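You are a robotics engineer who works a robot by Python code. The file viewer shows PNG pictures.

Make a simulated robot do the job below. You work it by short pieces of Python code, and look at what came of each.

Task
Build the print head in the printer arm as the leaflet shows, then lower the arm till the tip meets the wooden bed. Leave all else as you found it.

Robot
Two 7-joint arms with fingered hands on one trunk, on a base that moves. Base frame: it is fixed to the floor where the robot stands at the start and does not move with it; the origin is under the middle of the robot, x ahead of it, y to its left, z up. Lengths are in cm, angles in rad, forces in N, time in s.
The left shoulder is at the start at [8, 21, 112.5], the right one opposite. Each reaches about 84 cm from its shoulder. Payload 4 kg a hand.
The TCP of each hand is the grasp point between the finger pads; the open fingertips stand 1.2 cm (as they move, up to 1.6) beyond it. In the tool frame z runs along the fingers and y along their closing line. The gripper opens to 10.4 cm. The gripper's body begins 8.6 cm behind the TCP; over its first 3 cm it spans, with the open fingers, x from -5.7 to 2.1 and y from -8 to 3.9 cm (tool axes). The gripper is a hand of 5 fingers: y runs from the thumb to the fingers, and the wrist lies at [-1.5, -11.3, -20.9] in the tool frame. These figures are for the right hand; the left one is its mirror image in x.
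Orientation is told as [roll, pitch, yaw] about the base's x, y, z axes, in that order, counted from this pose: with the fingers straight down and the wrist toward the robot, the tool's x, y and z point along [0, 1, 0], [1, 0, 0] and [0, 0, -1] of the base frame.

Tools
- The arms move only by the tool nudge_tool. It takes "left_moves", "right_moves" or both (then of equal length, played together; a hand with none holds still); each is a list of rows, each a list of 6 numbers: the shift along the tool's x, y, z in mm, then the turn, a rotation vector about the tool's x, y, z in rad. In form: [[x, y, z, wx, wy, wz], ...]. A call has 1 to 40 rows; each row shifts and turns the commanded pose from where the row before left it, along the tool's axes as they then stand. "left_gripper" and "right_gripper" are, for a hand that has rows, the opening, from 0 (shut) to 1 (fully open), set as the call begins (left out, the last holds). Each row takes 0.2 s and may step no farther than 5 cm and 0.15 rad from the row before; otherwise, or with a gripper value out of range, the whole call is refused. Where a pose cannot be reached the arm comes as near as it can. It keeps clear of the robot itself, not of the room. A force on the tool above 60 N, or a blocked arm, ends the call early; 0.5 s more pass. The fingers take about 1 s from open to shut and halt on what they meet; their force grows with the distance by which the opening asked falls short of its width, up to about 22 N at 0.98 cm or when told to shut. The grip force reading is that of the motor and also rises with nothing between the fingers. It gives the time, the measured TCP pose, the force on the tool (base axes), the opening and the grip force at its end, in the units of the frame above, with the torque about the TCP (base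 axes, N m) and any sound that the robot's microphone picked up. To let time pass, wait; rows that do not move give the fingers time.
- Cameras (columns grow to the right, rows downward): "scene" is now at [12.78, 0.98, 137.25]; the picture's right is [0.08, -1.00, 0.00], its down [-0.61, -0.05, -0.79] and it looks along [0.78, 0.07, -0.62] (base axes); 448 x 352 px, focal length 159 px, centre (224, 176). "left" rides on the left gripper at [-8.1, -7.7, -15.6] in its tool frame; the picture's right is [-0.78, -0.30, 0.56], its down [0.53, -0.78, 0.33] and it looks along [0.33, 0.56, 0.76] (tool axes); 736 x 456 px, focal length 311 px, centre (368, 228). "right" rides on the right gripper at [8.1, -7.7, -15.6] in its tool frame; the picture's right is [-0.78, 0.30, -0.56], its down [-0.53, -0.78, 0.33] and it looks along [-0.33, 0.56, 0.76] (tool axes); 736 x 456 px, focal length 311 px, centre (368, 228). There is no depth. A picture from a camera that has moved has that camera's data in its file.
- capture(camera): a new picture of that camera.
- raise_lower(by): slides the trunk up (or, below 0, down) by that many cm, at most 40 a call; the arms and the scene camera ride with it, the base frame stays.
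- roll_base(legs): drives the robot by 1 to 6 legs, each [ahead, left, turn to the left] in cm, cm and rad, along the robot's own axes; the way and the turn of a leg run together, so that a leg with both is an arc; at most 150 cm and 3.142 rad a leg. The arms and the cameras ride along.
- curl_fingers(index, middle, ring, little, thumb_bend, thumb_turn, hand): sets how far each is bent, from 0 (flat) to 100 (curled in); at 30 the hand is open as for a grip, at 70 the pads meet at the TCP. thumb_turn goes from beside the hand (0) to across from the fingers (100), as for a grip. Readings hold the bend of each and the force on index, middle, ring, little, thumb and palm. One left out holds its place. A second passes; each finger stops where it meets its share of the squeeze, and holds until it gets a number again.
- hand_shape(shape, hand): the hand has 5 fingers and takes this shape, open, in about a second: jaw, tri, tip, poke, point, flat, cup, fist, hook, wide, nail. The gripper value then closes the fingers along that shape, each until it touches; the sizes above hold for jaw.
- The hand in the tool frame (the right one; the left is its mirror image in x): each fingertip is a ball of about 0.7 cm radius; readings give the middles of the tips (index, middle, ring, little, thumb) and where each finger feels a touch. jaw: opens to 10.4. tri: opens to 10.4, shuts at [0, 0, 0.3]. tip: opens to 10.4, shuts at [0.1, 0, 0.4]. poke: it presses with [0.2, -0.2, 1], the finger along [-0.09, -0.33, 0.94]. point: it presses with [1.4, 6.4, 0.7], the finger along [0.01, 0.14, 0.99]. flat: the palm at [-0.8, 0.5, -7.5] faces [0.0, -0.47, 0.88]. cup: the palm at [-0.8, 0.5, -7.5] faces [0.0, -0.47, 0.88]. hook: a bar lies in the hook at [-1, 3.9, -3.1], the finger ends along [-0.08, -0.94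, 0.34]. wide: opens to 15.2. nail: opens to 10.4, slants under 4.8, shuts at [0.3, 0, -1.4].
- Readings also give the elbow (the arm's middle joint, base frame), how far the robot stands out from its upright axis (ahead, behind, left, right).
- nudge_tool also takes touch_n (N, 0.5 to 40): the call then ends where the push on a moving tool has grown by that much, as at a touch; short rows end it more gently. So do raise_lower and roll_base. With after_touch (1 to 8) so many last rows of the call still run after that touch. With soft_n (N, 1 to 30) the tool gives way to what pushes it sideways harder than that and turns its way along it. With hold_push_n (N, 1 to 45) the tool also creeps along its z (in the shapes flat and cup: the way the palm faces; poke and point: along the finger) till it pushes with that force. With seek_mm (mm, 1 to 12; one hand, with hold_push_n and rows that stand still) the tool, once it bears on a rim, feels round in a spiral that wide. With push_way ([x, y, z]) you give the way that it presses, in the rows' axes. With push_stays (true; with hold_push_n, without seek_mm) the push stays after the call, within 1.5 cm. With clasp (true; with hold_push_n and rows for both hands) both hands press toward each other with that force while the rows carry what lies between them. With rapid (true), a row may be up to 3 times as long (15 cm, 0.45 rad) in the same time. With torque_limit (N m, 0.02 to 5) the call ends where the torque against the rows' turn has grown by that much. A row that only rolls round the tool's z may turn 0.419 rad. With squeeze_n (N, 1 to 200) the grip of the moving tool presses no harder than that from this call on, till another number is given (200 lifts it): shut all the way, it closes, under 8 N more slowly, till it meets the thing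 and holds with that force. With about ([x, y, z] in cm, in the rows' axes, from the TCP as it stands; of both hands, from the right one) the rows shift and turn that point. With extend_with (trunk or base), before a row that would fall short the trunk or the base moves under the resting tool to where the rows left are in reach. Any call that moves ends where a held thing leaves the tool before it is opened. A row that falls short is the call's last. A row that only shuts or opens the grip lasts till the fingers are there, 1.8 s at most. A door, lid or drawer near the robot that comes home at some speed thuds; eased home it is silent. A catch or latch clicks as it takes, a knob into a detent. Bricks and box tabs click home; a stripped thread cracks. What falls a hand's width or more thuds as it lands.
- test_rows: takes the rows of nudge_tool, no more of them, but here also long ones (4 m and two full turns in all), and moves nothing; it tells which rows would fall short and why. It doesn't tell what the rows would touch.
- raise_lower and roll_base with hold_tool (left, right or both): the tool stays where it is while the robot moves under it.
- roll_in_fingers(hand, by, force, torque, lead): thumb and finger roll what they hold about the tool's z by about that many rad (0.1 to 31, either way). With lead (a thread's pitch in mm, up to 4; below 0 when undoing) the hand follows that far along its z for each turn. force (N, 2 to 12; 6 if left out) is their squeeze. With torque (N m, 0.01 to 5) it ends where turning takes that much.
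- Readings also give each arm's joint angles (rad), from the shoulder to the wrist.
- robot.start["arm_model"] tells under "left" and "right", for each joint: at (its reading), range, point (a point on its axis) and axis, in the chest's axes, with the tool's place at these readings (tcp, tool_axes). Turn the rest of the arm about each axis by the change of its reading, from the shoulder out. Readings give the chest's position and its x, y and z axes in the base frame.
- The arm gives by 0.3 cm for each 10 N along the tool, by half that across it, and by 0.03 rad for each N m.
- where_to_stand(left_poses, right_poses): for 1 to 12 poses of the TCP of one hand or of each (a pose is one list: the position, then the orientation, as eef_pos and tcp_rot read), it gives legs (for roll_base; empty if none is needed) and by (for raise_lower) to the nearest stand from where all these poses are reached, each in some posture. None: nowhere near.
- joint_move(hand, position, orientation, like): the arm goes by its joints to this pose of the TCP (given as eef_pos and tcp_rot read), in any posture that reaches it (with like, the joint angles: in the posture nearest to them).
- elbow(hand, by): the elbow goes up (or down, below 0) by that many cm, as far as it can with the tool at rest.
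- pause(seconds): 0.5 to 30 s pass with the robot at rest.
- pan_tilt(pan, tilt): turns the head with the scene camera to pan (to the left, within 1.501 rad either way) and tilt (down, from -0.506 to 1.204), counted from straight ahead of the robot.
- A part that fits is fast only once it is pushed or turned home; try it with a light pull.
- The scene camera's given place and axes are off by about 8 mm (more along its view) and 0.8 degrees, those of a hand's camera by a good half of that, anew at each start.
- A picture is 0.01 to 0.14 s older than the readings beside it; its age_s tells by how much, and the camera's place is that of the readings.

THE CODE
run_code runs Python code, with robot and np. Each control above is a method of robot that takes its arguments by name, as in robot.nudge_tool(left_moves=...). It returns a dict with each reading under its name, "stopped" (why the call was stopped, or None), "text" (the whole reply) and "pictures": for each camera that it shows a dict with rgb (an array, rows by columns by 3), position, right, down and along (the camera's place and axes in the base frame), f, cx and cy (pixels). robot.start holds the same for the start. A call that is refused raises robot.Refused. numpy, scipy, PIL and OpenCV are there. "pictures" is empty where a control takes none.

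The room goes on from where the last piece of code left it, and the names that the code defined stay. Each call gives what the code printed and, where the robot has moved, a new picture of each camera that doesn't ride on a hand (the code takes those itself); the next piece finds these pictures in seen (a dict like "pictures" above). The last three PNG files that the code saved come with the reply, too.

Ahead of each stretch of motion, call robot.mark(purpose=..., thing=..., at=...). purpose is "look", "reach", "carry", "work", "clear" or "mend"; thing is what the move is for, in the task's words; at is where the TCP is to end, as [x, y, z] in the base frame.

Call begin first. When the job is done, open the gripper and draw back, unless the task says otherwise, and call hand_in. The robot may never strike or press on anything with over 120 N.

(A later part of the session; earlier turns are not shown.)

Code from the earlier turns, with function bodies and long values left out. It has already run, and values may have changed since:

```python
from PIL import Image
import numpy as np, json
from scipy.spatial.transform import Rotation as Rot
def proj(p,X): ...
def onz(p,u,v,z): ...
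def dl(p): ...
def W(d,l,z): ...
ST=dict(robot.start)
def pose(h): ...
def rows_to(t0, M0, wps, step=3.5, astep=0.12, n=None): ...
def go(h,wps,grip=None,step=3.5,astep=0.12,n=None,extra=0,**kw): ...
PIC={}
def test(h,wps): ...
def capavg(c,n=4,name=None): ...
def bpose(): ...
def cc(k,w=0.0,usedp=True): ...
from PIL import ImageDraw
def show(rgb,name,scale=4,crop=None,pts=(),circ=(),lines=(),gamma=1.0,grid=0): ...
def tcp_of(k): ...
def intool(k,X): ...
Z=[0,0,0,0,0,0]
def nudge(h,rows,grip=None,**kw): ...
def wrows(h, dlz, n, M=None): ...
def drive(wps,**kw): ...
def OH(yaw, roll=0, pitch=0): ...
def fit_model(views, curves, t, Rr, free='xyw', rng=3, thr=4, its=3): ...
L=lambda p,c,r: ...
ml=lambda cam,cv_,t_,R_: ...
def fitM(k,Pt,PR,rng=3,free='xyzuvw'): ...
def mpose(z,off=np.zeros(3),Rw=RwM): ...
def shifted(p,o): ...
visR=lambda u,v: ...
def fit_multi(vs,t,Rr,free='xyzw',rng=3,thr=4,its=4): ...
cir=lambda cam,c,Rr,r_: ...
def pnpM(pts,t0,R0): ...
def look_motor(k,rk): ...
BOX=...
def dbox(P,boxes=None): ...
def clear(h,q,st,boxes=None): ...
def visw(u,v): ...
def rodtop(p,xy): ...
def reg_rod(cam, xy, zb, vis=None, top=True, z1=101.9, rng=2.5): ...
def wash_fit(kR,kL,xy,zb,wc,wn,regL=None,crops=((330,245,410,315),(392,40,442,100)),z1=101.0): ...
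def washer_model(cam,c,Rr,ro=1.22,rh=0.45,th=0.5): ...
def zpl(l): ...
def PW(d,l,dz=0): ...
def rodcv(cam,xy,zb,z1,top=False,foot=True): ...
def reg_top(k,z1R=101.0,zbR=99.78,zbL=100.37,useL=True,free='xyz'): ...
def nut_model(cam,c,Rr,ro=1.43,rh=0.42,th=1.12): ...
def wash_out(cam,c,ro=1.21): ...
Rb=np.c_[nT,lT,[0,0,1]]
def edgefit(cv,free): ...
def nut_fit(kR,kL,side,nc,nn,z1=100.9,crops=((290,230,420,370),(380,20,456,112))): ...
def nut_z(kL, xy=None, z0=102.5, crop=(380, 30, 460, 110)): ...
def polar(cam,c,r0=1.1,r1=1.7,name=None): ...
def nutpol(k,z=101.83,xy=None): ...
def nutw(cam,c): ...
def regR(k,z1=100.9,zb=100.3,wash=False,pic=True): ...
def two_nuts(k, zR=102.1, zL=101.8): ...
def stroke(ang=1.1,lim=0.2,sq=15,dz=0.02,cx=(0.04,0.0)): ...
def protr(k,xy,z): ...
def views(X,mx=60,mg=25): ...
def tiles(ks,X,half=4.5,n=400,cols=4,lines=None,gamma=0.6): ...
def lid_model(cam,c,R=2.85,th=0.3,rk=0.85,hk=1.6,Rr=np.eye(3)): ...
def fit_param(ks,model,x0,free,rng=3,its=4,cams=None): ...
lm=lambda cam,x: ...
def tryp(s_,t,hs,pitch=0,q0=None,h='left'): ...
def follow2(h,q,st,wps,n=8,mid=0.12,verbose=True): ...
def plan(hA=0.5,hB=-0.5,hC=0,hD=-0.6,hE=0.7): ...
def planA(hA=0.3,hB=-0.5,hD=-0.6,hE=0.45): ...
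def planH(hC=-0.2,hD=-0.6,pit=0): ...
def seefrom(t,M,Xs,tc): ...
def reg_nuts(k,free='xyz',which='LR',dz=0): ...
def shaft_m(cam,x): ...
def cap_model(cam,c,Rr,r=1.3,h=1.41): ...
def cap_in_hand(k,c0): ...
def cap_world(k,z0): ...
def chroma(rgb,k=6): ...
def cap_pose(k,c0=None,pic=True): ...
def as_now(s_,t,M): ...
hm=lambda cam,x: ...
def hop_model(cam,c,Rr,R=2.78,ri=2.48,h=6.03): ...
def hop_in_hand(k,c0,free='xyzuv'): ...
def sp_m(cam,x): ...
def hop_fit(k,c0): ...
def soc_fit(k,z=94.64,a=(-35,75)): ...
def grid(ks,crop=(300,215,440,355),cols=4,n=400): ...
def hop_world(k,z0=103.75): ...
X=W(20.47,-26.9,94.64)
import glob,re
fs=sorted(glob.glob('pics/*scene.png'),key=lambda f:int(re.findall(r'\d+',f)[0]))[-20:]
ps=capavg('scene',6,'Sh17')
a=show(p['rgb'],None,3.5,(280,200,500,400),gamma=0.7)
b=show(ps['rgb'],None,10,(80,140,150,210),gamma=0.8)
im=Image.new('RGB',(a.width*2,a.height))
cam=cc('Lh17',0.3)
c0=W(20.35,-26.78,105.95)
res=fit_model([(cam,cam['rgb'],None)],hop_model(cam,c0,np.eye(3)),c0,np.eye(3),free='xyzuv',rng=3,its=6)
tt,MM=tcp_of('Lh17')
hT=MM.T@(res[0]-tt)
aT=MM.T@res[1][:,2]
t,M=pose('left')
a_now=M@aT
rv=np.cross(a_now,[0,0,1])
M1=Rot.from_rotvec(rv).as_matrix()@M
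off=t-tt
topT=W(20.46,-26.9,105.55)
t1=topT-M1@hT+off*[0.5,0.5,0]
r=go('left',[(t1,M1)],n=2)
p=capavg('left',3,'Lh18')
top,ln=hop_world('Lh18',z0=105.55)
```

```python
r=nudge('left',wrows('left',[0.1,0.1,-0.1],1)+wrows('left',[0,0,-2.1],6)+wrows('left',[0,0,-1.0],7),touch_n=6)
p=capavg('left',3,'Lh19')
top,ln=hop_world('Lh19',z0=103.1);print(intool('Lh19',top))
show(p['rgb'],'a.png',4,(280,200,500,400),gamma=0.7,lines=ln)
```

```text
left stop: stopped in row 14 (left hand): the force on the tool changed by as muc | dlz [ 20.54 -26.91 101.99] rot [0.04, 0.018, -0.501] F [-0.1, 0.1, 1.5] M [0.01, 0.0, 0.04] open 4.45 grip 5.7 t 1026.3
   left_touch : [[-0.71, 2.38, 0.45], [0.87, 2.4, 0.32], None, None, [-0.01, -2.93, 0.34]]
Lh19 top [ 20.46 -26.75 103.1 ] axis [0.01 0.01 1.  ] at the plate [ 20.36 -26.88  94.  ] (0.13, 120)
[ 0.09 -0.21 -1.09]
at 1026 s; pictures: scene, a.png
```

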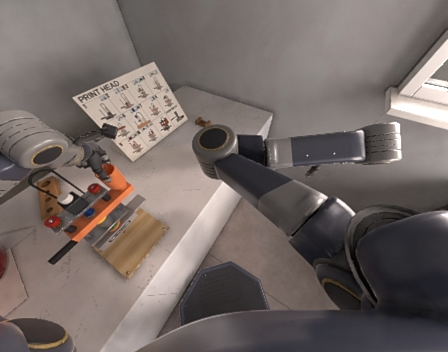

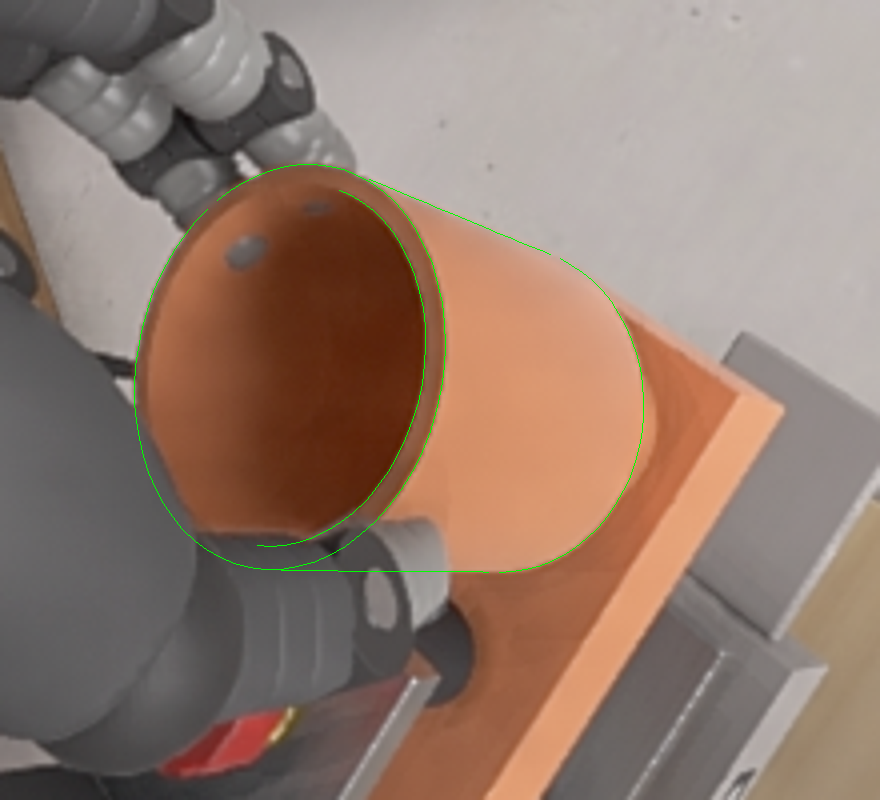

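```python
print(BOX)
q=np.array(ST['left_joint angles']);b=bpose();cz=ST['chest position'][2];print(b,cz)
t,M=pose('left')
st0=(*b,cz)
q1,_=follow2('left',q,st0,[(W(20.5,-26.9,109.5),OH(-0.5))],mid=0.05)
for hd in (-0.1,-0.25,-0.4):
    print('heading',hd)
    st=(b[0],b[1],hd,cz)
    wps=[(W(21,34,90),OH(0.45)),(W(22.9,38.2,77),OH(0.45)),(W(22.9,38.2,72.4),OH(0.45)),(W(22,33,88),OH(0.3)),(W(19,0,110),OH(-0.2)),(W(20.46,-22,109),OH(-0.5)),(W(20.46,-26.85,104.5),OH(-0.5)),(W(20.46,-26.85,110),OH(-0.5)),(W(22,3,109),OH(-0.3)),(W(28,2,90),OH(-0.3)),(W(28,2,81),OH(-0.3))]
    follow2('left',q1,st,wps,mid=0.05)
a=show(PIC['RA']['rgb'],None,7,(270,30,420,150),gamma=0.6);b_=show(PIC['RB']['rgb'],None,5,(0,0,170,168),gamma=0.6)
im=Image.new('RGB',(a.width+b_.width,a.height));im.paste(a,(0,0));im.paste(b_,(a.width,0));im.save('a.png')
```

```text
[((18, 23), (-29.2, -8.1), (92, 94.7)), ((18.3, 22.7), (-30.2, -23), (83.3, 84.2)), ((17, 24), (-23.2, -8), (81, 87)), ((31.5, 39.5), (-19, -12.3), (70, 90)), ((38, 40.5), (-19.3, -12), (88, 104)), ((24, 32), (-18.5, -12.8), (81, 85)), ((18, 23), (-23.2, -8.1), (94, 100)), ((18.5, 22.5), (-17.7, -13.6), (99, 104.6)), ((20, 21), (-21.9, -21), (84, 102.1)), ((20, 21), (-10.3, -9.4), (84, 102.1)), ((26.8, 29.2), (-13, 4.5), (83.5, 86))]
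[-30.94 -10.79  -0.78] 116.62
[ 20. -27. 110.] err 0.0 mg 0.38 clr 8.3 [ 1.05  1.78 -1.18  1.89  1.31 -1.6   1.11] [ 17.   8. 122.]
heading -0.1
[21. 34. 90.] err 0.0 mg 0.35 clr 21.5 [ 1.52  1.29 -1.52  1.63  0.89 -1.13  0.72] [-19.  38. 108.]
[23. 38. 77.] err 0.0 mg 0.35 clr 22.3 [ 1.46  1.   -1.52  1.27  0.71 -0.87  0.5 ] [-18.  34. 100.]
[23. 38. 72.] err 0.0 mg 0.41 clr 21.5 [ 1.42  0.82 -1.38  1.16  0.59 -0.82  0.37] [-18.  31.  96.]
[22. 33. 88.] err 0.0 mg 0.41 clr 21.2 [ 1.42  0.9  -1.13  1.58  0.68 -1.3   0.27] [-17.  32.  97.]
[ 19.   0. 110.] err 0.0 mg 0.35 clr 19.1 [ 0.79  1.63 -1.06  1.84  1.25 -1.66  0.87] [  1.  30. 118.]
[ 20. -22. 109.] err 0.0 mg 0.39 clr 12.6 [ 0.17  1.72 -1.26  1.43  1.19 -1.47  0.84] [  8.  13. 121.]
[ 20. -27. 104.] err 0.0 mg 0.46 clr 9.1 [ 0.02  1.62 -1.31  1.34  1.06 -1.42  0.89] [  9.   9. 118.]
[ 20. -27. 110.] err 0.0 mg 0.46 clr 9.7 [-0.01  1.71 -1.22  1.27  1.11 -1.51  0.83] [  9.   8. 120.]
[ 22.   3. 109.] err 0.0 mg 0.46 clr 13.3 [ 0.89  1.62 -1.11  1.75  1.31 -1.5   0.63] [ -1.  32. 117.]
[28.  2. 90.] err 0.0 mg 0.56 clr 4.3 [ 0.84  1.26 -1.47  1.58  0.92 -1.11  0.58] [ -1.  30. 107.]
[28.  2. 81.] err 0.0 mg 0.91 clr 1.8 [ 0.84  1.02 -1.52  1.48  0.72 -0.99  0.51] [ -4.  28. 101.]
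heading -0.25
[21. 34. 90.] err 0.0 mg 0.09 clr 18.4 [ 1.78  1.24 -1.49  1.68  0.89 -1.15  0.63] [-19.  36. 107.]
[23. 38. 77.] err 0.0 mg 0.09 clr 22.3 [ 1.72  0.92 -1.45  1.33  0.69 -0.91  0.36] [-18.  31.  98.]
[23. 38. 72.] err 0.0 mg 0.15 clr 21.5 [ 1.61  0.65 -1.11  1.22  0.51 -0.91  0.11] [-16.  25.  92.]
[22. 33. 88.] err 0.0 mg 0.26 clr 21.2 [ 1.39  0.63 -0.63  1.63  0.47 -1.48 -0.06] [-12.  23.  92.]
[ 19.   0. 110.] err 0.0 mg 0.08 clr 19.1 [ 0.94  1.5  -0.91  1.95  1.19 -1.83  0.84] [  4.  28. 113.]
[ 20. -22. 109.] err 0.0 mg 0.26 clr 12.6 [ 0.39  1.73 -1.25  1.57  1.22 -1.5   0.92] [ 11.  13. 121.]
[ 20. -27. 104.] err 0.0 mg 0.44 clr 9.1 [ 0.24  1.64 -1.33  1.49  1.08 -1.45  0.98] [ 12.   9. 118.]
[ 20. -27. 110.] err 0.0 mg 0.43 clr 9.7 [ 0.21  1.73 -1.24  1.42  1.16 -1.54  0.92] [ 11.   8. 121.]
[ 22.   3. 109.] err 0.0 mg 0.44 clr 13.3 [ 1.15  1.62 -1.09  1.86  1.37 -1.51  0.64] [ -1.  32. 117.]
[28.  2. 90.] err 0.0 mg 0.55 clr 4.3 [ 1.1   1.24 -1.5   1.71  0.91 -1.13  0.59] [ -1.  30. 107.]
[28.  2. 81.] err 0.0 mg 0.75 clr 1.8 [ 1.12  0.99 -1.58  1.6   0.69 -1.01  0.52] [ -4.  28. 100.]
heading -0.4
[21. 34. 90.] err 0.0 mg 0.01 clr 15.6 [ 1.81  0.76 -0.91  1.71  0.57 -1.48  0.16] [-14.  25.  94.]
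[23. 38. 77.] err 0.0 mg 0.12 clr 22.3 [ 1.37  0.47 -0.24  1.35  0.29 -1.18 -0.3 ] [-9. 15. 89.]
[23. 38. 72.] err 0.0 mg 0.53 clr 21.5 [ 1.18  0.43  0.04  1.24  0.23 -1.07 -0.43] [-8. 13. 89.]
[22. 33. 88.] err 0.0 mg 0.4 clr 21.2 [ 1.07  0.54  0.13  1.66  0.23 -1.61 -0.43] [-5. 14. 90.]
[ 19.   0. 110.] err 0.0 mg 0.01 clr 19.1 [ 1.2   1.51 -0.88  2.04  1.27 -1.84  0.85] [  4.  28. 114.]
[ 20. -22. 109.] err 0.0 mg 0.26 clr 12.6 [ 0.62  1.76 -1.24  1.71  1.26 -1.52  0.99] [ 13.  14. 122.]
[ 20. -27. 104.] err 0.0 mg 0.42 clr 9.1 [ 0.46  1.66 -1.34  1.63  1.12 -1.48  1.06] [ 14.   9. 119.]
[ 20. -27. 110.] err 0.0 mg 0.41 clr 9.7 [ 0.44  1.76 -1.24  1.56  1.21 -1.56  1.  ] [ 14.   8. 122.]
[ 22.   3. 109.] err 0.0 mg 0.42 clr 13.3 [ 1.4   1.6  -1.04  1.95  1.41 -1.53  0.62] [ -1.  32. 117.]
[28.  2. 90.] err 0.0 mg 0.47 clr 4.3 [ 1.36  1.19 -1.5   1.81  0.9  -1.17  0.55] [ -1.  29. 106.]
[28.  2. 81.] err 0.0 mg 0.46 clr 1.8 [ 1.41  0.96 -1.61  1.7   0.68 -1.02  0.47] [-4. 27. 99.]
at 1026 s; pictures: a.png
```

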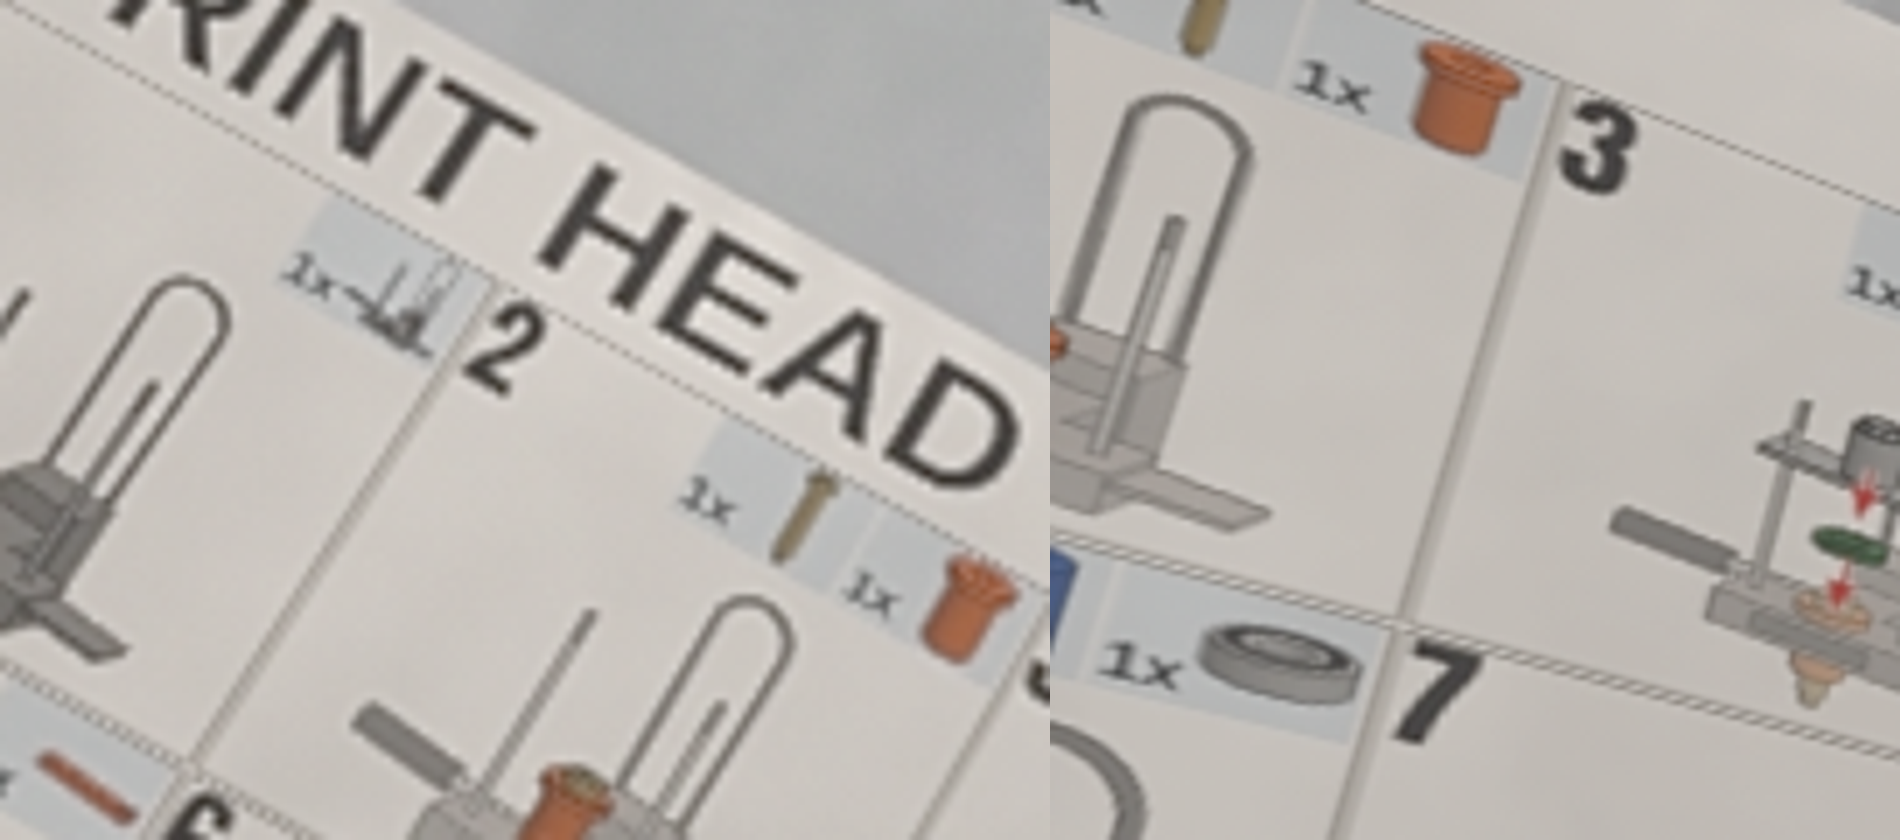

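```python
t,M=pose('left')
robot.mark(purpose='clear',thing='orange hopper',at=[float(x) for x in W(20.5,-26.9,109.5)])
r=nudge('left',[Z,Z],grip=0.7)
r=go('left',[(t+[0,0,3.2],M),(W(20.5,-26.9,109.5),OH(-0.5))],step=2.5)
p=capavg('left',3,'Lh20')
top,ln=hop_world('Lh20',z0=103.1)
HOP=top.copy()
show(p['rgb'],'a.png',2,gamma=0.7,lines=ln)
robot.mark(purpose='reach',thing='black lid',at=[float(x) for x in W(22.9,38.2,72.4)])
r=drive([(b[0],b[1],-0.1)])
print(dl(pose('left')[0]),dl(pose('right')[0]),r['left_joint angles'])
p=capavg('left',3,'Ll0');show(p['rgb'],'b.png',1.6,gamma=0.7)
```

```text
left stop:  | dlz [ 20.77 -26.92 101.82] rot [0.038, 0.018, -0.504] F [0.7, -0.1, 0.1] M [-0.04, 0.01, 0.02] open 7.16 grip 0.0 t 1027.9
   left_mean force : [-0.34, -0.22, 0.64]
left stop:  | dlz [ 20.44 -26.92 109.79] rot [0.003, 0.001, -0.502] F [-0.7, -0.2, 0.2] M [-0.01, 0.03, 0.01] open 7.16 grip 0.0 t 1029.1
Lh20 top [ 20.44 -26.79 103.21] axis [0.   0.01 1.  ] at the plate [ 20.41 -26.86  94.11] (0.12, 151)
base stop: None [-30.93, -10.632, -0.075] [54.7, 27.0, 53.9, 43.9] t 1032.4 
[ 18.85   9.89 109.73] [  2.97 -50.82  97.9 ] [0.963, 1.63, -1.031, 1.897, 1.189, -1.798, 1.061]
at 1032 s; pictures: scene, a.png, b.png
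```

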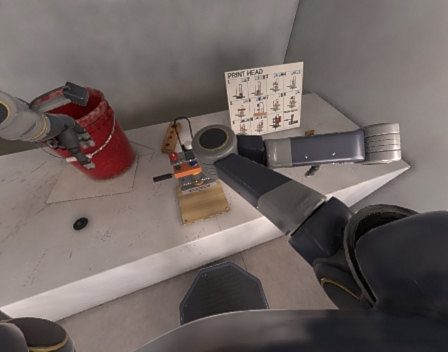

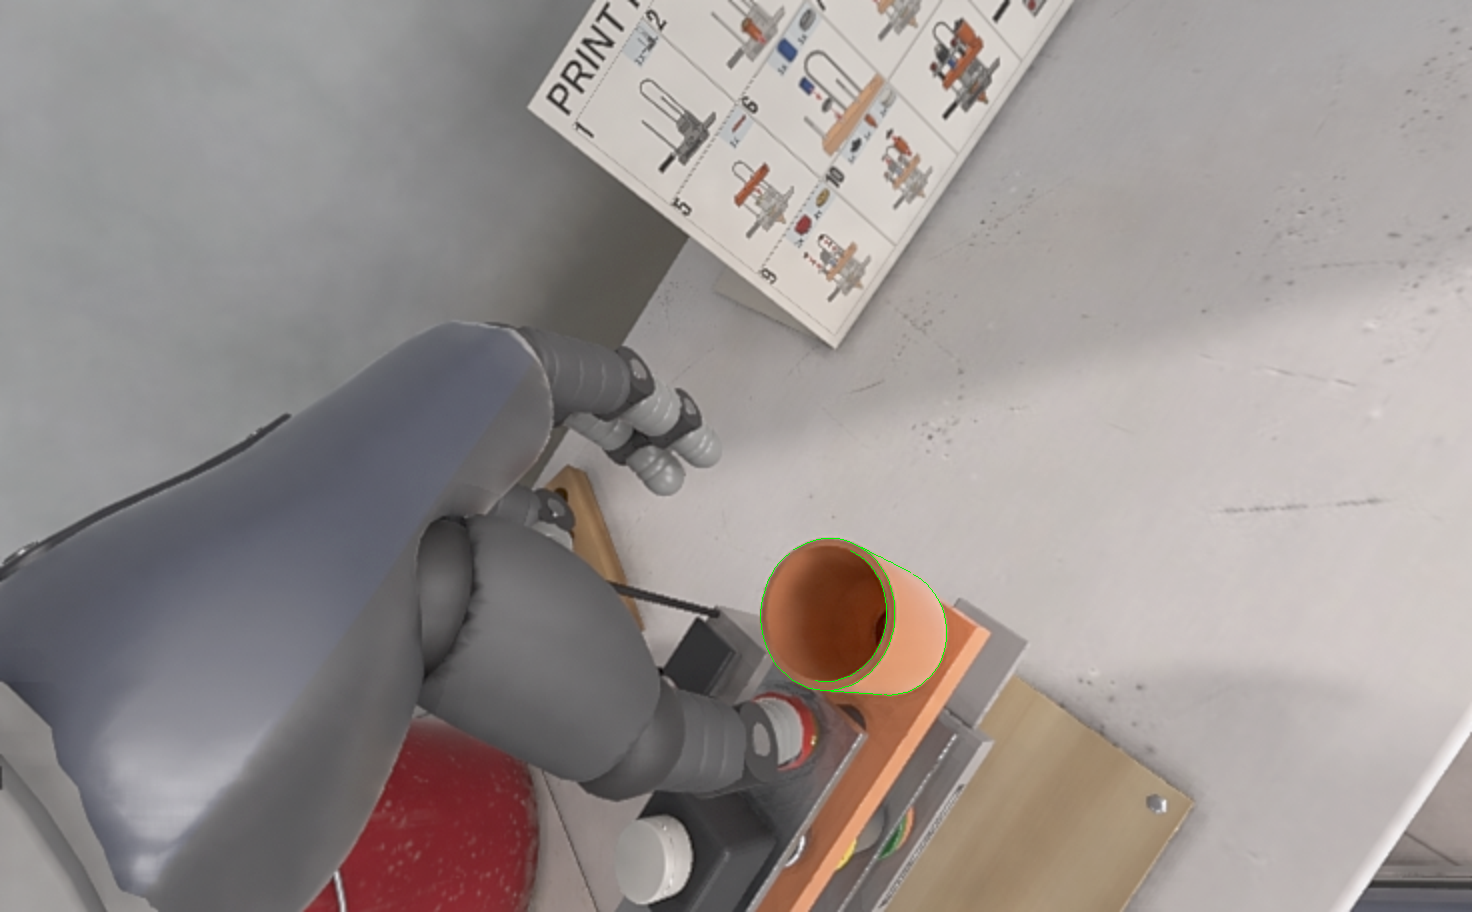

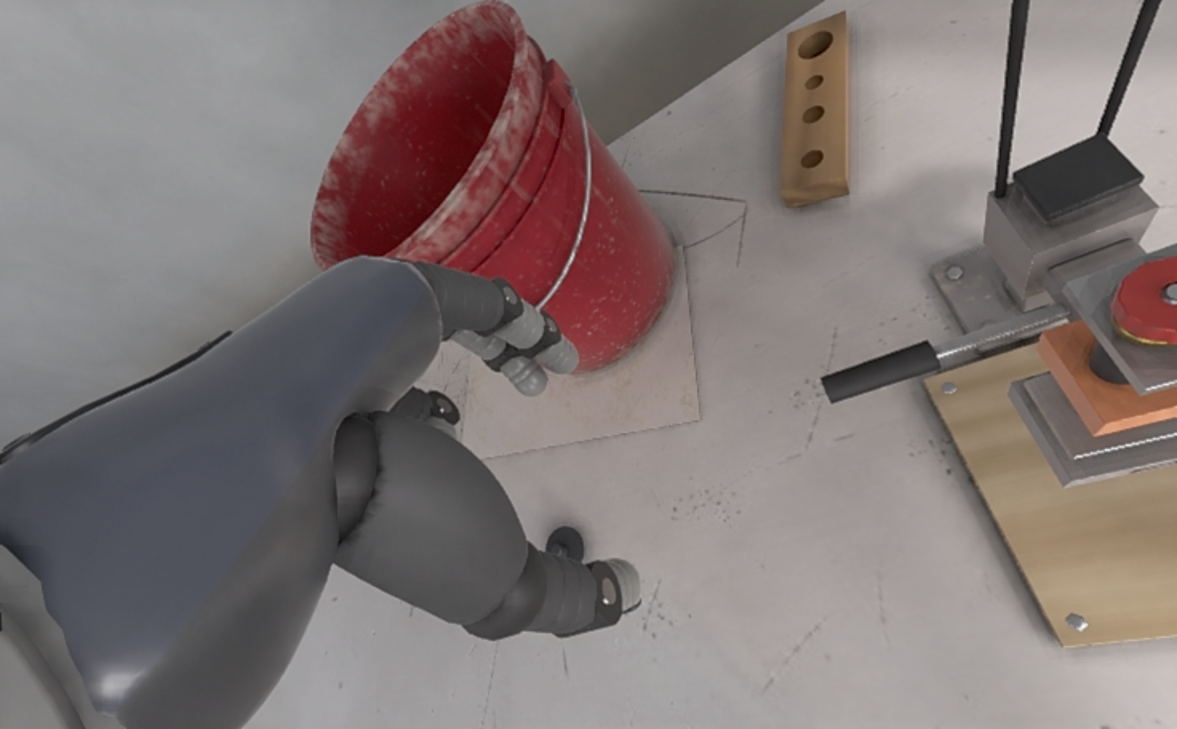

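```python
cam=cc('Ll0',0.3);print(dl(onz(cam,565/1.6,545/1.6,71.3)))
wps=[(W(20,24,100),OH(0.35)),(W(22,34,87),OH(0.45)),(W(22.9,38.2,77.5),OH(0.45))]
r=go('left',wps,grip=0.36,step=3.8)
p=capavg('left',5,'Ll1');cam=cc('Ll1',0.3)
c0=W(22.9,38.2,71.3);u=proj(cam,c0[None])[0];print(u)
show(p['rgb'],'a.png',7,(u[0]-70,u[1]-60,u[0]+70,u[1]+60),gamma=0.45,lines=ml(cam,lid_model(cam,c0),c0,np.eye(3)))
show(p['rgb'],'b.png',7,(u[0]-70,u[1]-60,u[0]+70,u[1]+60),gamma=0.45)
```

```text
[23.61 38.14 71.3 ]
left stop:  | dlz [23.03 38.33 77.71] rot [-0.001, 0.005, 0.451] F [-0.1, -0.1, -0.1] M [-0.02, -0.04, -0.02] open 3.75 grip 0.0 t 1035.5
[411.92 305.67]
at 1035 s; pictures: scene, a.png, b.png
```

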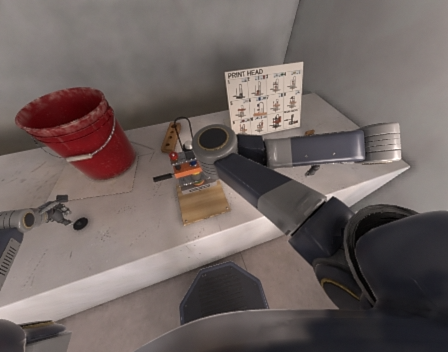

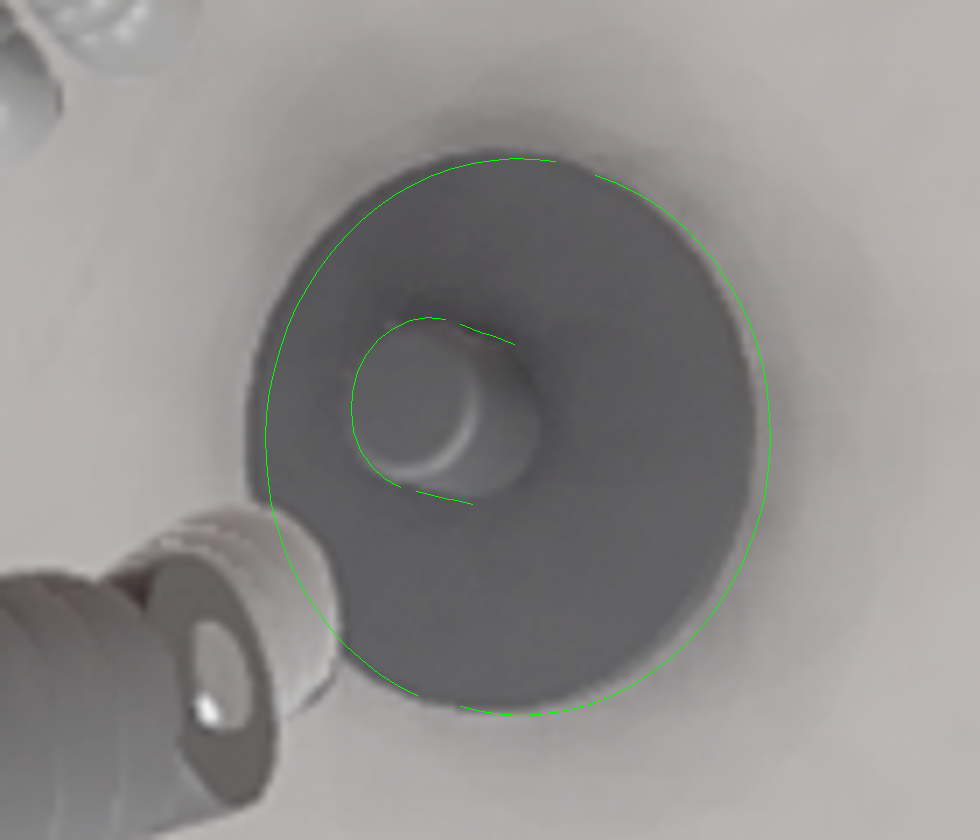

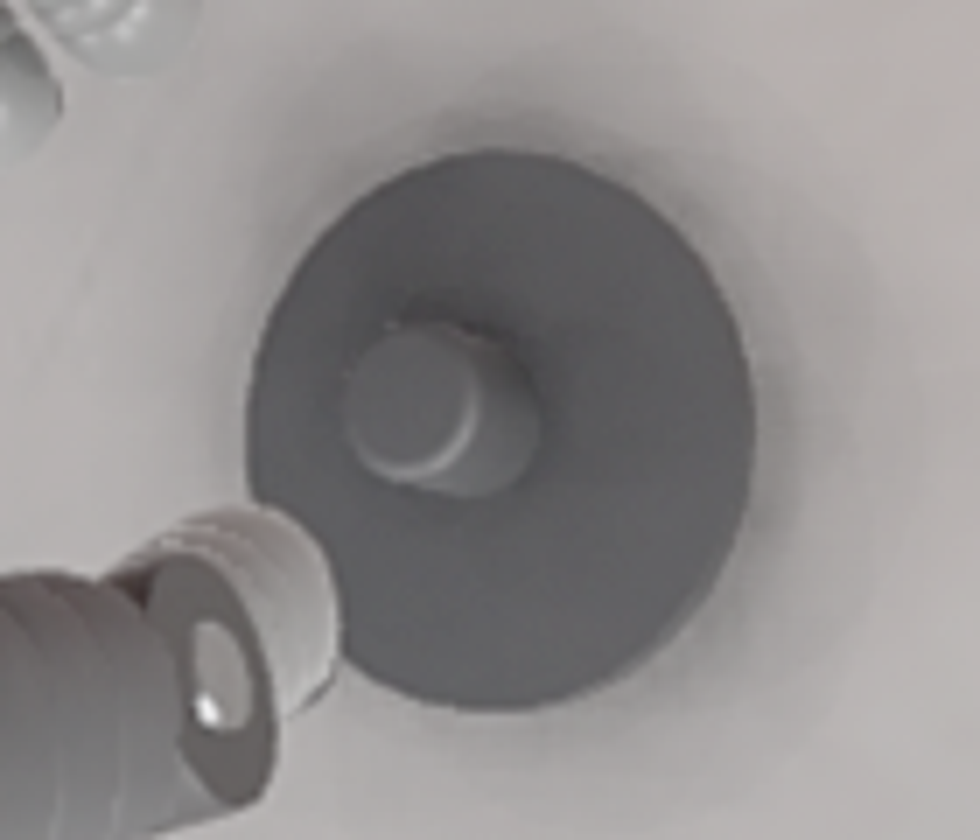

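```python
vs=views(W(23,38.3,71.3),60);print(vs[:14])
def lm(cam,x):
    c=x[:3];cv=lid_model(cam,c,R=x[3],th=x[4],rk=0.8,hk=1.4)[:2]
    return [(a+c,b) for a,b in cv]
for R_ in (2.8,2.85,2.9):
    x,e,n=fit_param(['Ll1'],lm,[*W(23,38.3,71.3),R_,0.3],[0,1,2]);print(R_,dl(x[:3]),x[3:],e,n,intool('Ll1',x[:3]))
x,e,n=fit_param(['Ll1'],lm,[*W(23,38.3,71.3),2.85,0.3],[0,1,3,4]);print(dl(x[:3]),x[3:].round(2),e,n)
cam=cc('Ll1',0.3)
kt=np.array([411.92-70,305.67-60]).astype(int)+np.array([412,400])/7
for hk in (1.2,1.4,1.6): print(hk,dl(onz(cam,*kt,71.3+hk)))
ks=[v[1] for v in vs[:8]]
tiles(ks,W(23,38.3,71.3),half=5,gamma=0.5,lines=lambda cam:ml(cam,lid_model(cam,x[:3],x[3],x[4],0.8,1.4),x[:3],np.eye(3))).save('a.png')
```

```text
[(24, 'Ll1', [411.0, 304.0], 63), (25, 'Lc2', [257.0, 314.0], 37), (25, 'Lc3', [257.0, 313.0], 37), (27, 'Lc1', [286.0, 323.0], 42), (30, 'LC1', [212.0, 401.0], 33), (31, 'LC2', [240.0, 395.0], 36), (32, 'LS1', [290.0, 149.0], 31), (33, 'LC0', [249.0, 395.0], 38), (35, 'LS0', [321.0, 171.0], 38), (57, 'LC3', [290.0, 269.0], 40)]
2.8 [22.85 38.02 72.1 ] [2.8 0.3] 0.13 68 [-0.27 -0.34  5.55]
2.85 [22.9  38.2  71.74] [2.85 0.3 ] 0.12 68 [-0.13 -0.22  5.91]
2.9 [22.94 38.38 71.38] [2.9 0.3] 0.13 68 [ 0.01 -0.09  6.27]
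[22.96 38.42 71.3 ] [2.91 0.34] 0.13 68
1.2 [22.99 38.57 72.5 ]
1.4 [22.97 38.46 72.7 ]
1.6 [22.94 38.35 72.9 ]
at 1035 s; pictures: a.png
```

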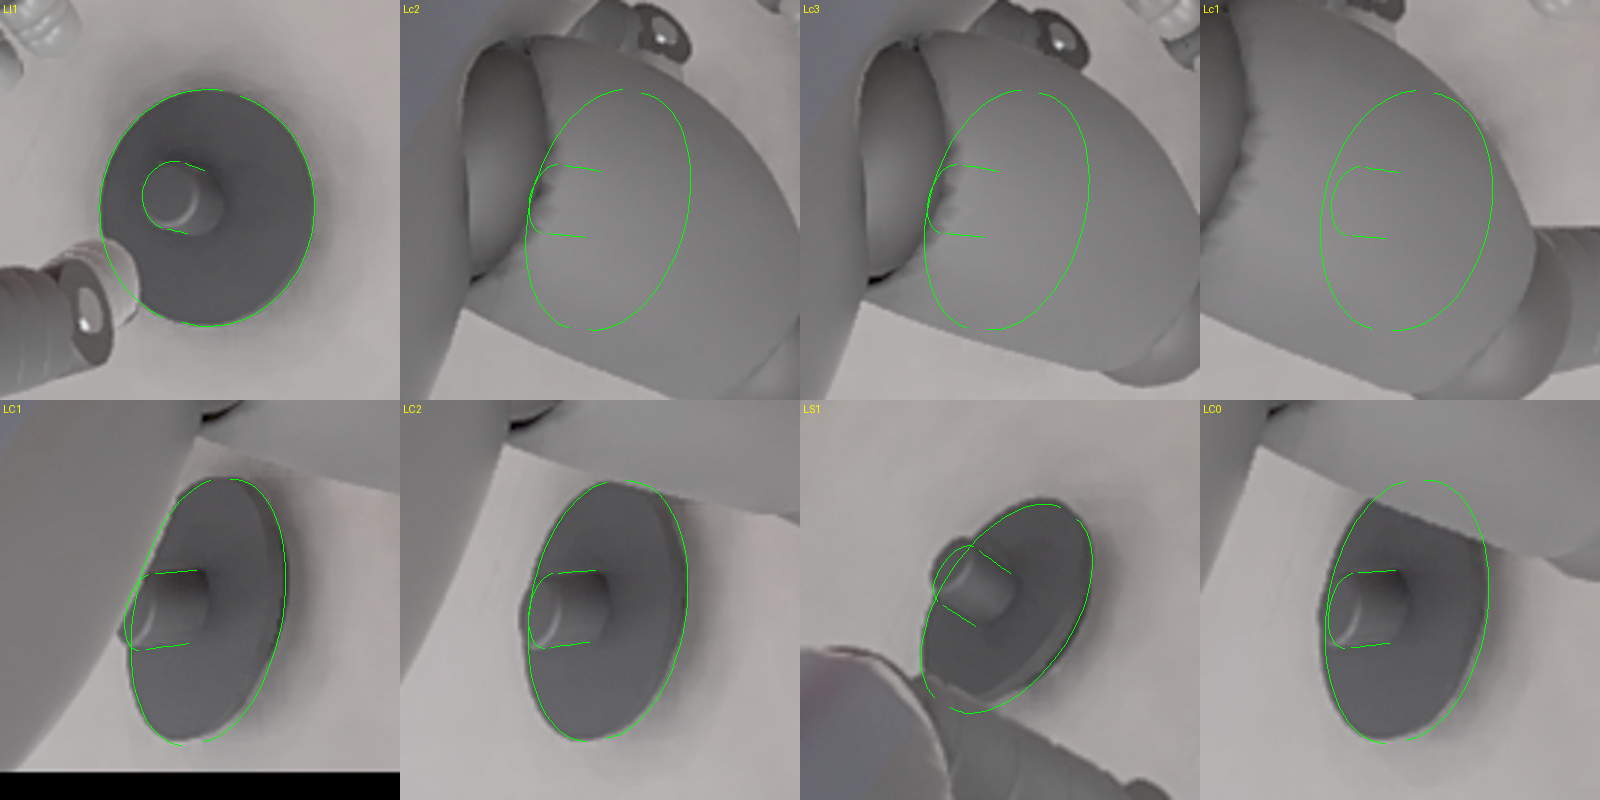

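```python
r=nudge('left',[[0.03,-0.3,14,0,0,0]]*3+[[0,0,4,0,0,0]]*2,touch_n=2.5)
p=capavg('left',3,'Ll2')
def lidfit(k,c0,free=[0,1,2]):
    x,e,n=fit_param([k],lm,[*c0,2.9,0.36],free);print(k,'lid',dl(x[:3]),e,n,'in tool',intool(k,x[:3]));return x[:3]
LID=lidfit('Ll2',W(22.95,38.4,71.35));cam=cc('Ll2',0.3)
show(p['rgb'],'a.png',5,(280,190,460,370),gamma=0.5,lines=ml(cam,lid_model(cam,LID,2.9,0.36,0.8,1.6),LID,np.eye(3)))
print(ST['left_fingertips'])
```

```text
left stop:  | dlz [22.97 38.16 72.51] rot [0.0, 0.002, 0.452] F [0.2, 0.0, 0.4] M [0.0, -0.02, -0.02] open 3.75 grip 0.1 t 1038.0
Ll2 lid [22.96 38.36 71.43] 0.13 52 in tool [0.09 0.16 1.05]
[[-0.79, 2.6, 0.45], [0.83, 2.65, 0.47], [2.5, -0.68, -5.57], [3.59, -0.79, -6.21], [0.03, -2.71, 0.32]]
at 1038 s; pictures: scene, a.png
```

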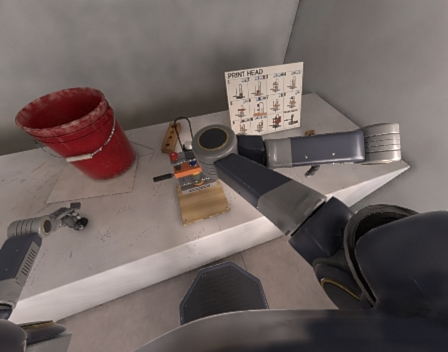

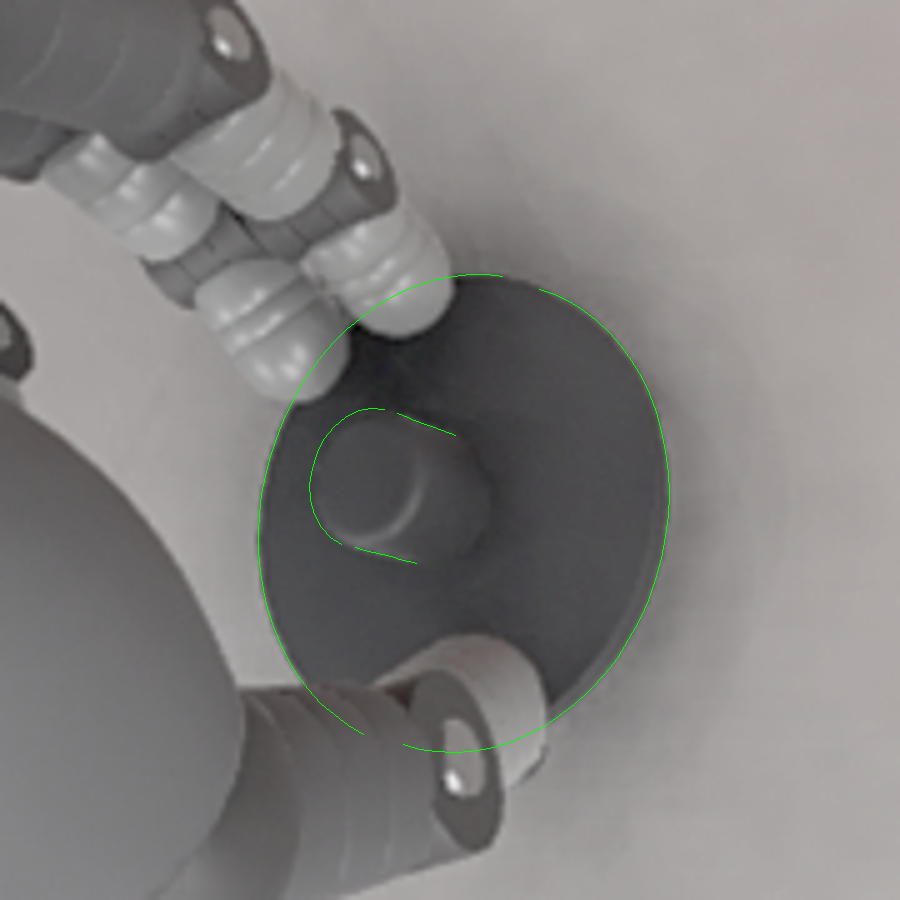

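```python
r=nudge('left',[[0.7,1.2,-1.2,0,0,0],Z,Z],grip=0,squeeze_n=7)
print(r['left_finger forces'],r['left_fingertips'])
p=capavg('left',3,'Ll3');LID=lidfit('Ll3',LID)
if 0.3<r['left_opening']<2.2 and min(r['left_finger forces'][4],r['left_finger forces'][0]+r['left_finger forces'][1])>2:
    robot.mark(purpose='carry',thing='black lid',at=[float(x) for x in HOP+[0,0,1.6]])
    r=nudge('left',wrows('left',[0,0,0.8],1)+wrows('left',[0,0,3.2],2))
    p=capavg('left',3,'Ll4');LID=lidfit('Ll4',LID+[0,0,4])
k=list(PIC)[-1];cam=cc(k,0.3)
show(p['rgb'],'a.png',5,(280,190,460,370),gamma=0.5,lines=ml(cam,lid_model(cam,LID,2.9,0.36,0.8,1.6),LID,np.eye(3)))
```

```text
left stop:  | dlz [23.03 38.33 72.69] rot [0.0, 0.002, 0.452] F [-0.5, -0.1, -0.1] M [-0.01, 0.01, 0.0] open 1.6 grip 0.1 t 1039.1
   left_mean force : [0.02, -0.06, 0.17]
[0.0, 0.0, 0.1, 0.0, 0.0, 0.0] [[-0.74, 1.32, 0.39], [0.94, 1.34, 0.35], [2.5, -0.68, -5.57], [3.59, -0.79, -6.21], [0.0, -1.76, 0.33]]
Ll3 lid [23.04 38.46 71.41] 0.13 56 in tool [0.06 0.02 1.22]
at 1039 s; pictures: scene, a.png
```

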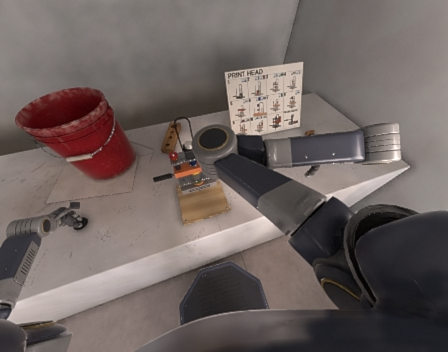

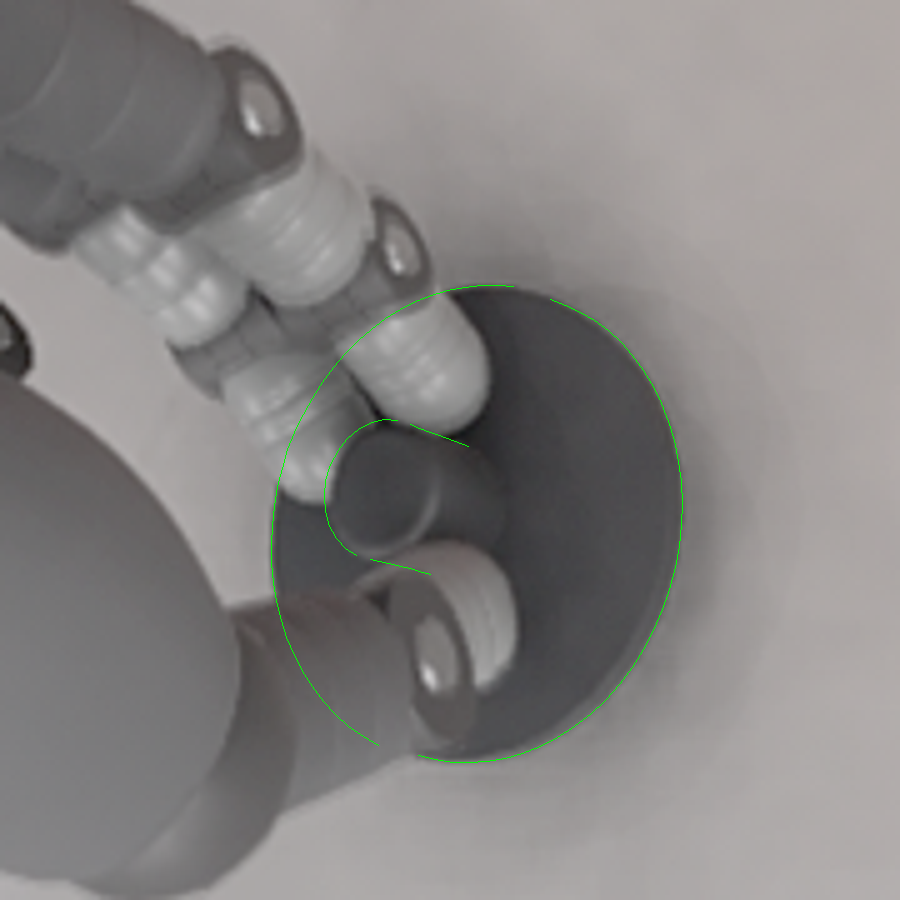

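```python
r=nudge('left',[Z,Z],grip=0,squeeze_n=7)
print(r['left_finger forces'],r['left_fingertips'])
if 0.3<r['left_opening']<2.2 and min(r['left_finger forces'][4],r['left_finger forces'][0]+r['left_finger forces'][1])>2:
    robot.mark(purpose='carry',thing='black lid',at=[float(x) for x in HOP+[0,0,1.6]])
    r=nudge('left',wrows('left',[0,0,0.8],1)+wrows('left',[0,0,3.2],2))
    p=capavg('left',3,'Ll4');LID=lidfit('Ll4',LID+[0,0,4])
else:
    p=capavg('left',3,'Ll4');LID=lidfit('Ll4',LID)
cam=cc('Ll4',0.3)
show(p['rgb'],'a.png',5,(280,190,460,370),gamma=0.5,lines=ml(cam,lid_model(cam,LID,2.9,0.36,0.8,1.6),LID,np.eye(3)))
```

```text
left stop:  | dlz [22.99 38.34 72.7 ] rot [0.0, 0.002, 0.452] F [-0.9, -0.5, 0.0] M [0.02, -0.02, -0.02] open 0.79 grip 7.2 t 1040.1
   left_mean force : [0.05, 0.09, 0.48]
   left_touch : [[-0.53, 0.51, 0.41], [0.47, 0.61, 0.35], None, None, [0.02, -0.73, 0.3]]
[3.2, 3.4, 0.0, 0.1, 6.4, 0.1] [[-0.91, 0.9, 0.38], [0.8, 1.01, 0.42], [2.46, -0.72, -5.93], [3.6, -0.76, -6.57], [0.02, -1.42, 0.35]]
left stop:  | dlz [23.2  38.2  76.72] rot [0.0, 0.002, 0.452] F [0.2, 0.6, -0.3] M [-0.03, -0.01, 0.01] open 0.84 grip 6.6 t 1041.2
   left_touch : [[-0.61, 0.5, 0.51], [0.47, 0.52, 0.42], None, None, [0.02, -0.78, 0.27]]
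Ll4 lid [23.22 38.38 75.6 ] 0.15 55 in tool [0.05 0.06 1.21]
at 1041 s; pictures: scene, a.png
```

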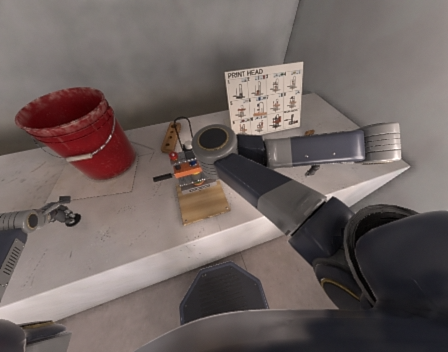

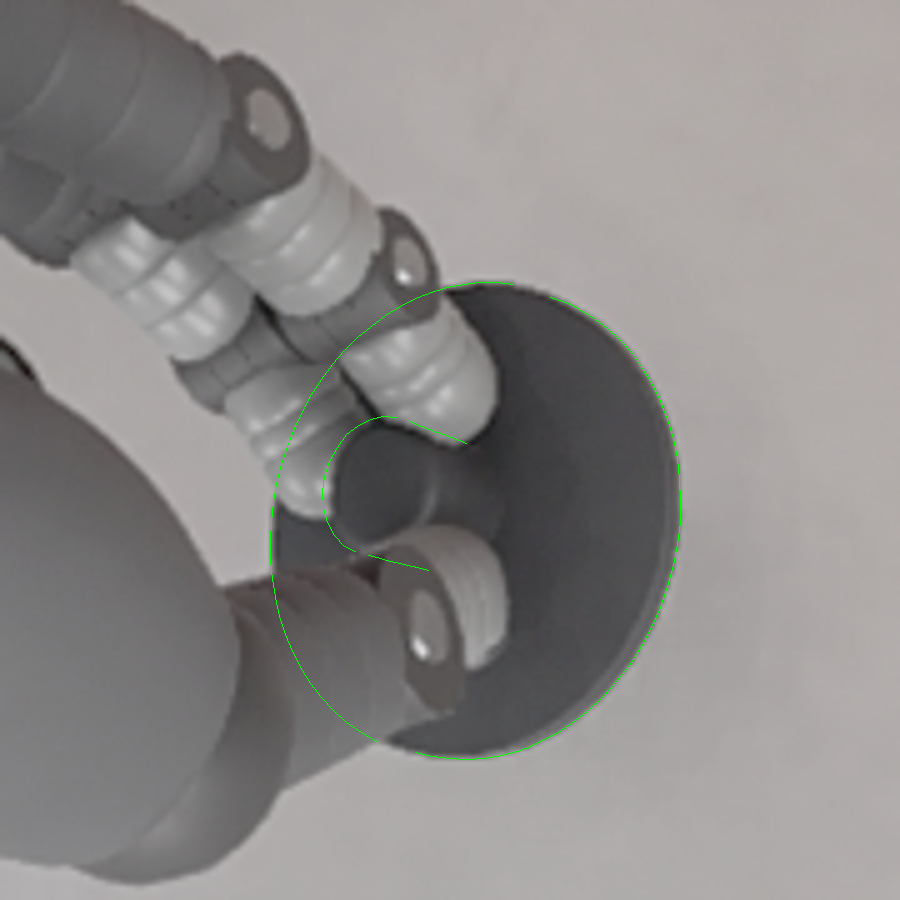

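```python
wps=[(W(22,33,89),OH(0.35)),(W(20,18,103),OH(0.15)),(W(19.5,2,110),OH(-0.15)),(W(20.3,-16,110.3),OH(-0.42)),(W(20.46,-24.5,110.0),OH(-0.5))]
t,M=pose('left');print(len(rows_to(t,M,wps,3.8,0.12)))
rr=test('left',wps)
r=go('left',wps,step=3.8)
p=capavg('left',4,'Ll5');LID=lidfit('Ll5',pose('left')[0]-[0,0,1.2]);cam=cc('Ll5',0.3)
show(p['rgb'],'a.png',4,(290,190,540,400),gamma=0.6,lines=ml(cam,lid_model(cam,LID,2.9,0.36,0.8,1.6),LID,np.eye(3))+ml(cam,hop_model(cam,HOP,np.eye(3)),HOP,np.eye(3)))
```

```text
23
every row is in reach
left fingertips at the last pose, as now bent (base frame): [[73.2, 0.0, 109.5], [73.5, 1.8, 109.5], [72.3, 3.6, 116.4], [72.5, 4.8, 116.9], [71.1, 1.3, 109.6]]
left stop:  | dlz [ 20.04 -24.63 109.54] rot [0.008, -0.004, -0.501] F [-0.2, -0.3, 0.1] M [0.0, -0.04, 0.01] open 0.85 grip 7.1 t 1046.3
   left_touch : [[-0.61, 0.67, 0.41], [0.54, 0.56, 0.38], None, None, [0.09, -0.82, 0.33]]
Ll5 lid [ 20.06 -24.56 108.44] 0.25 49 in tool [0.04 0.06 1.16]
at 1046 s; pictures: scene, a.png
```

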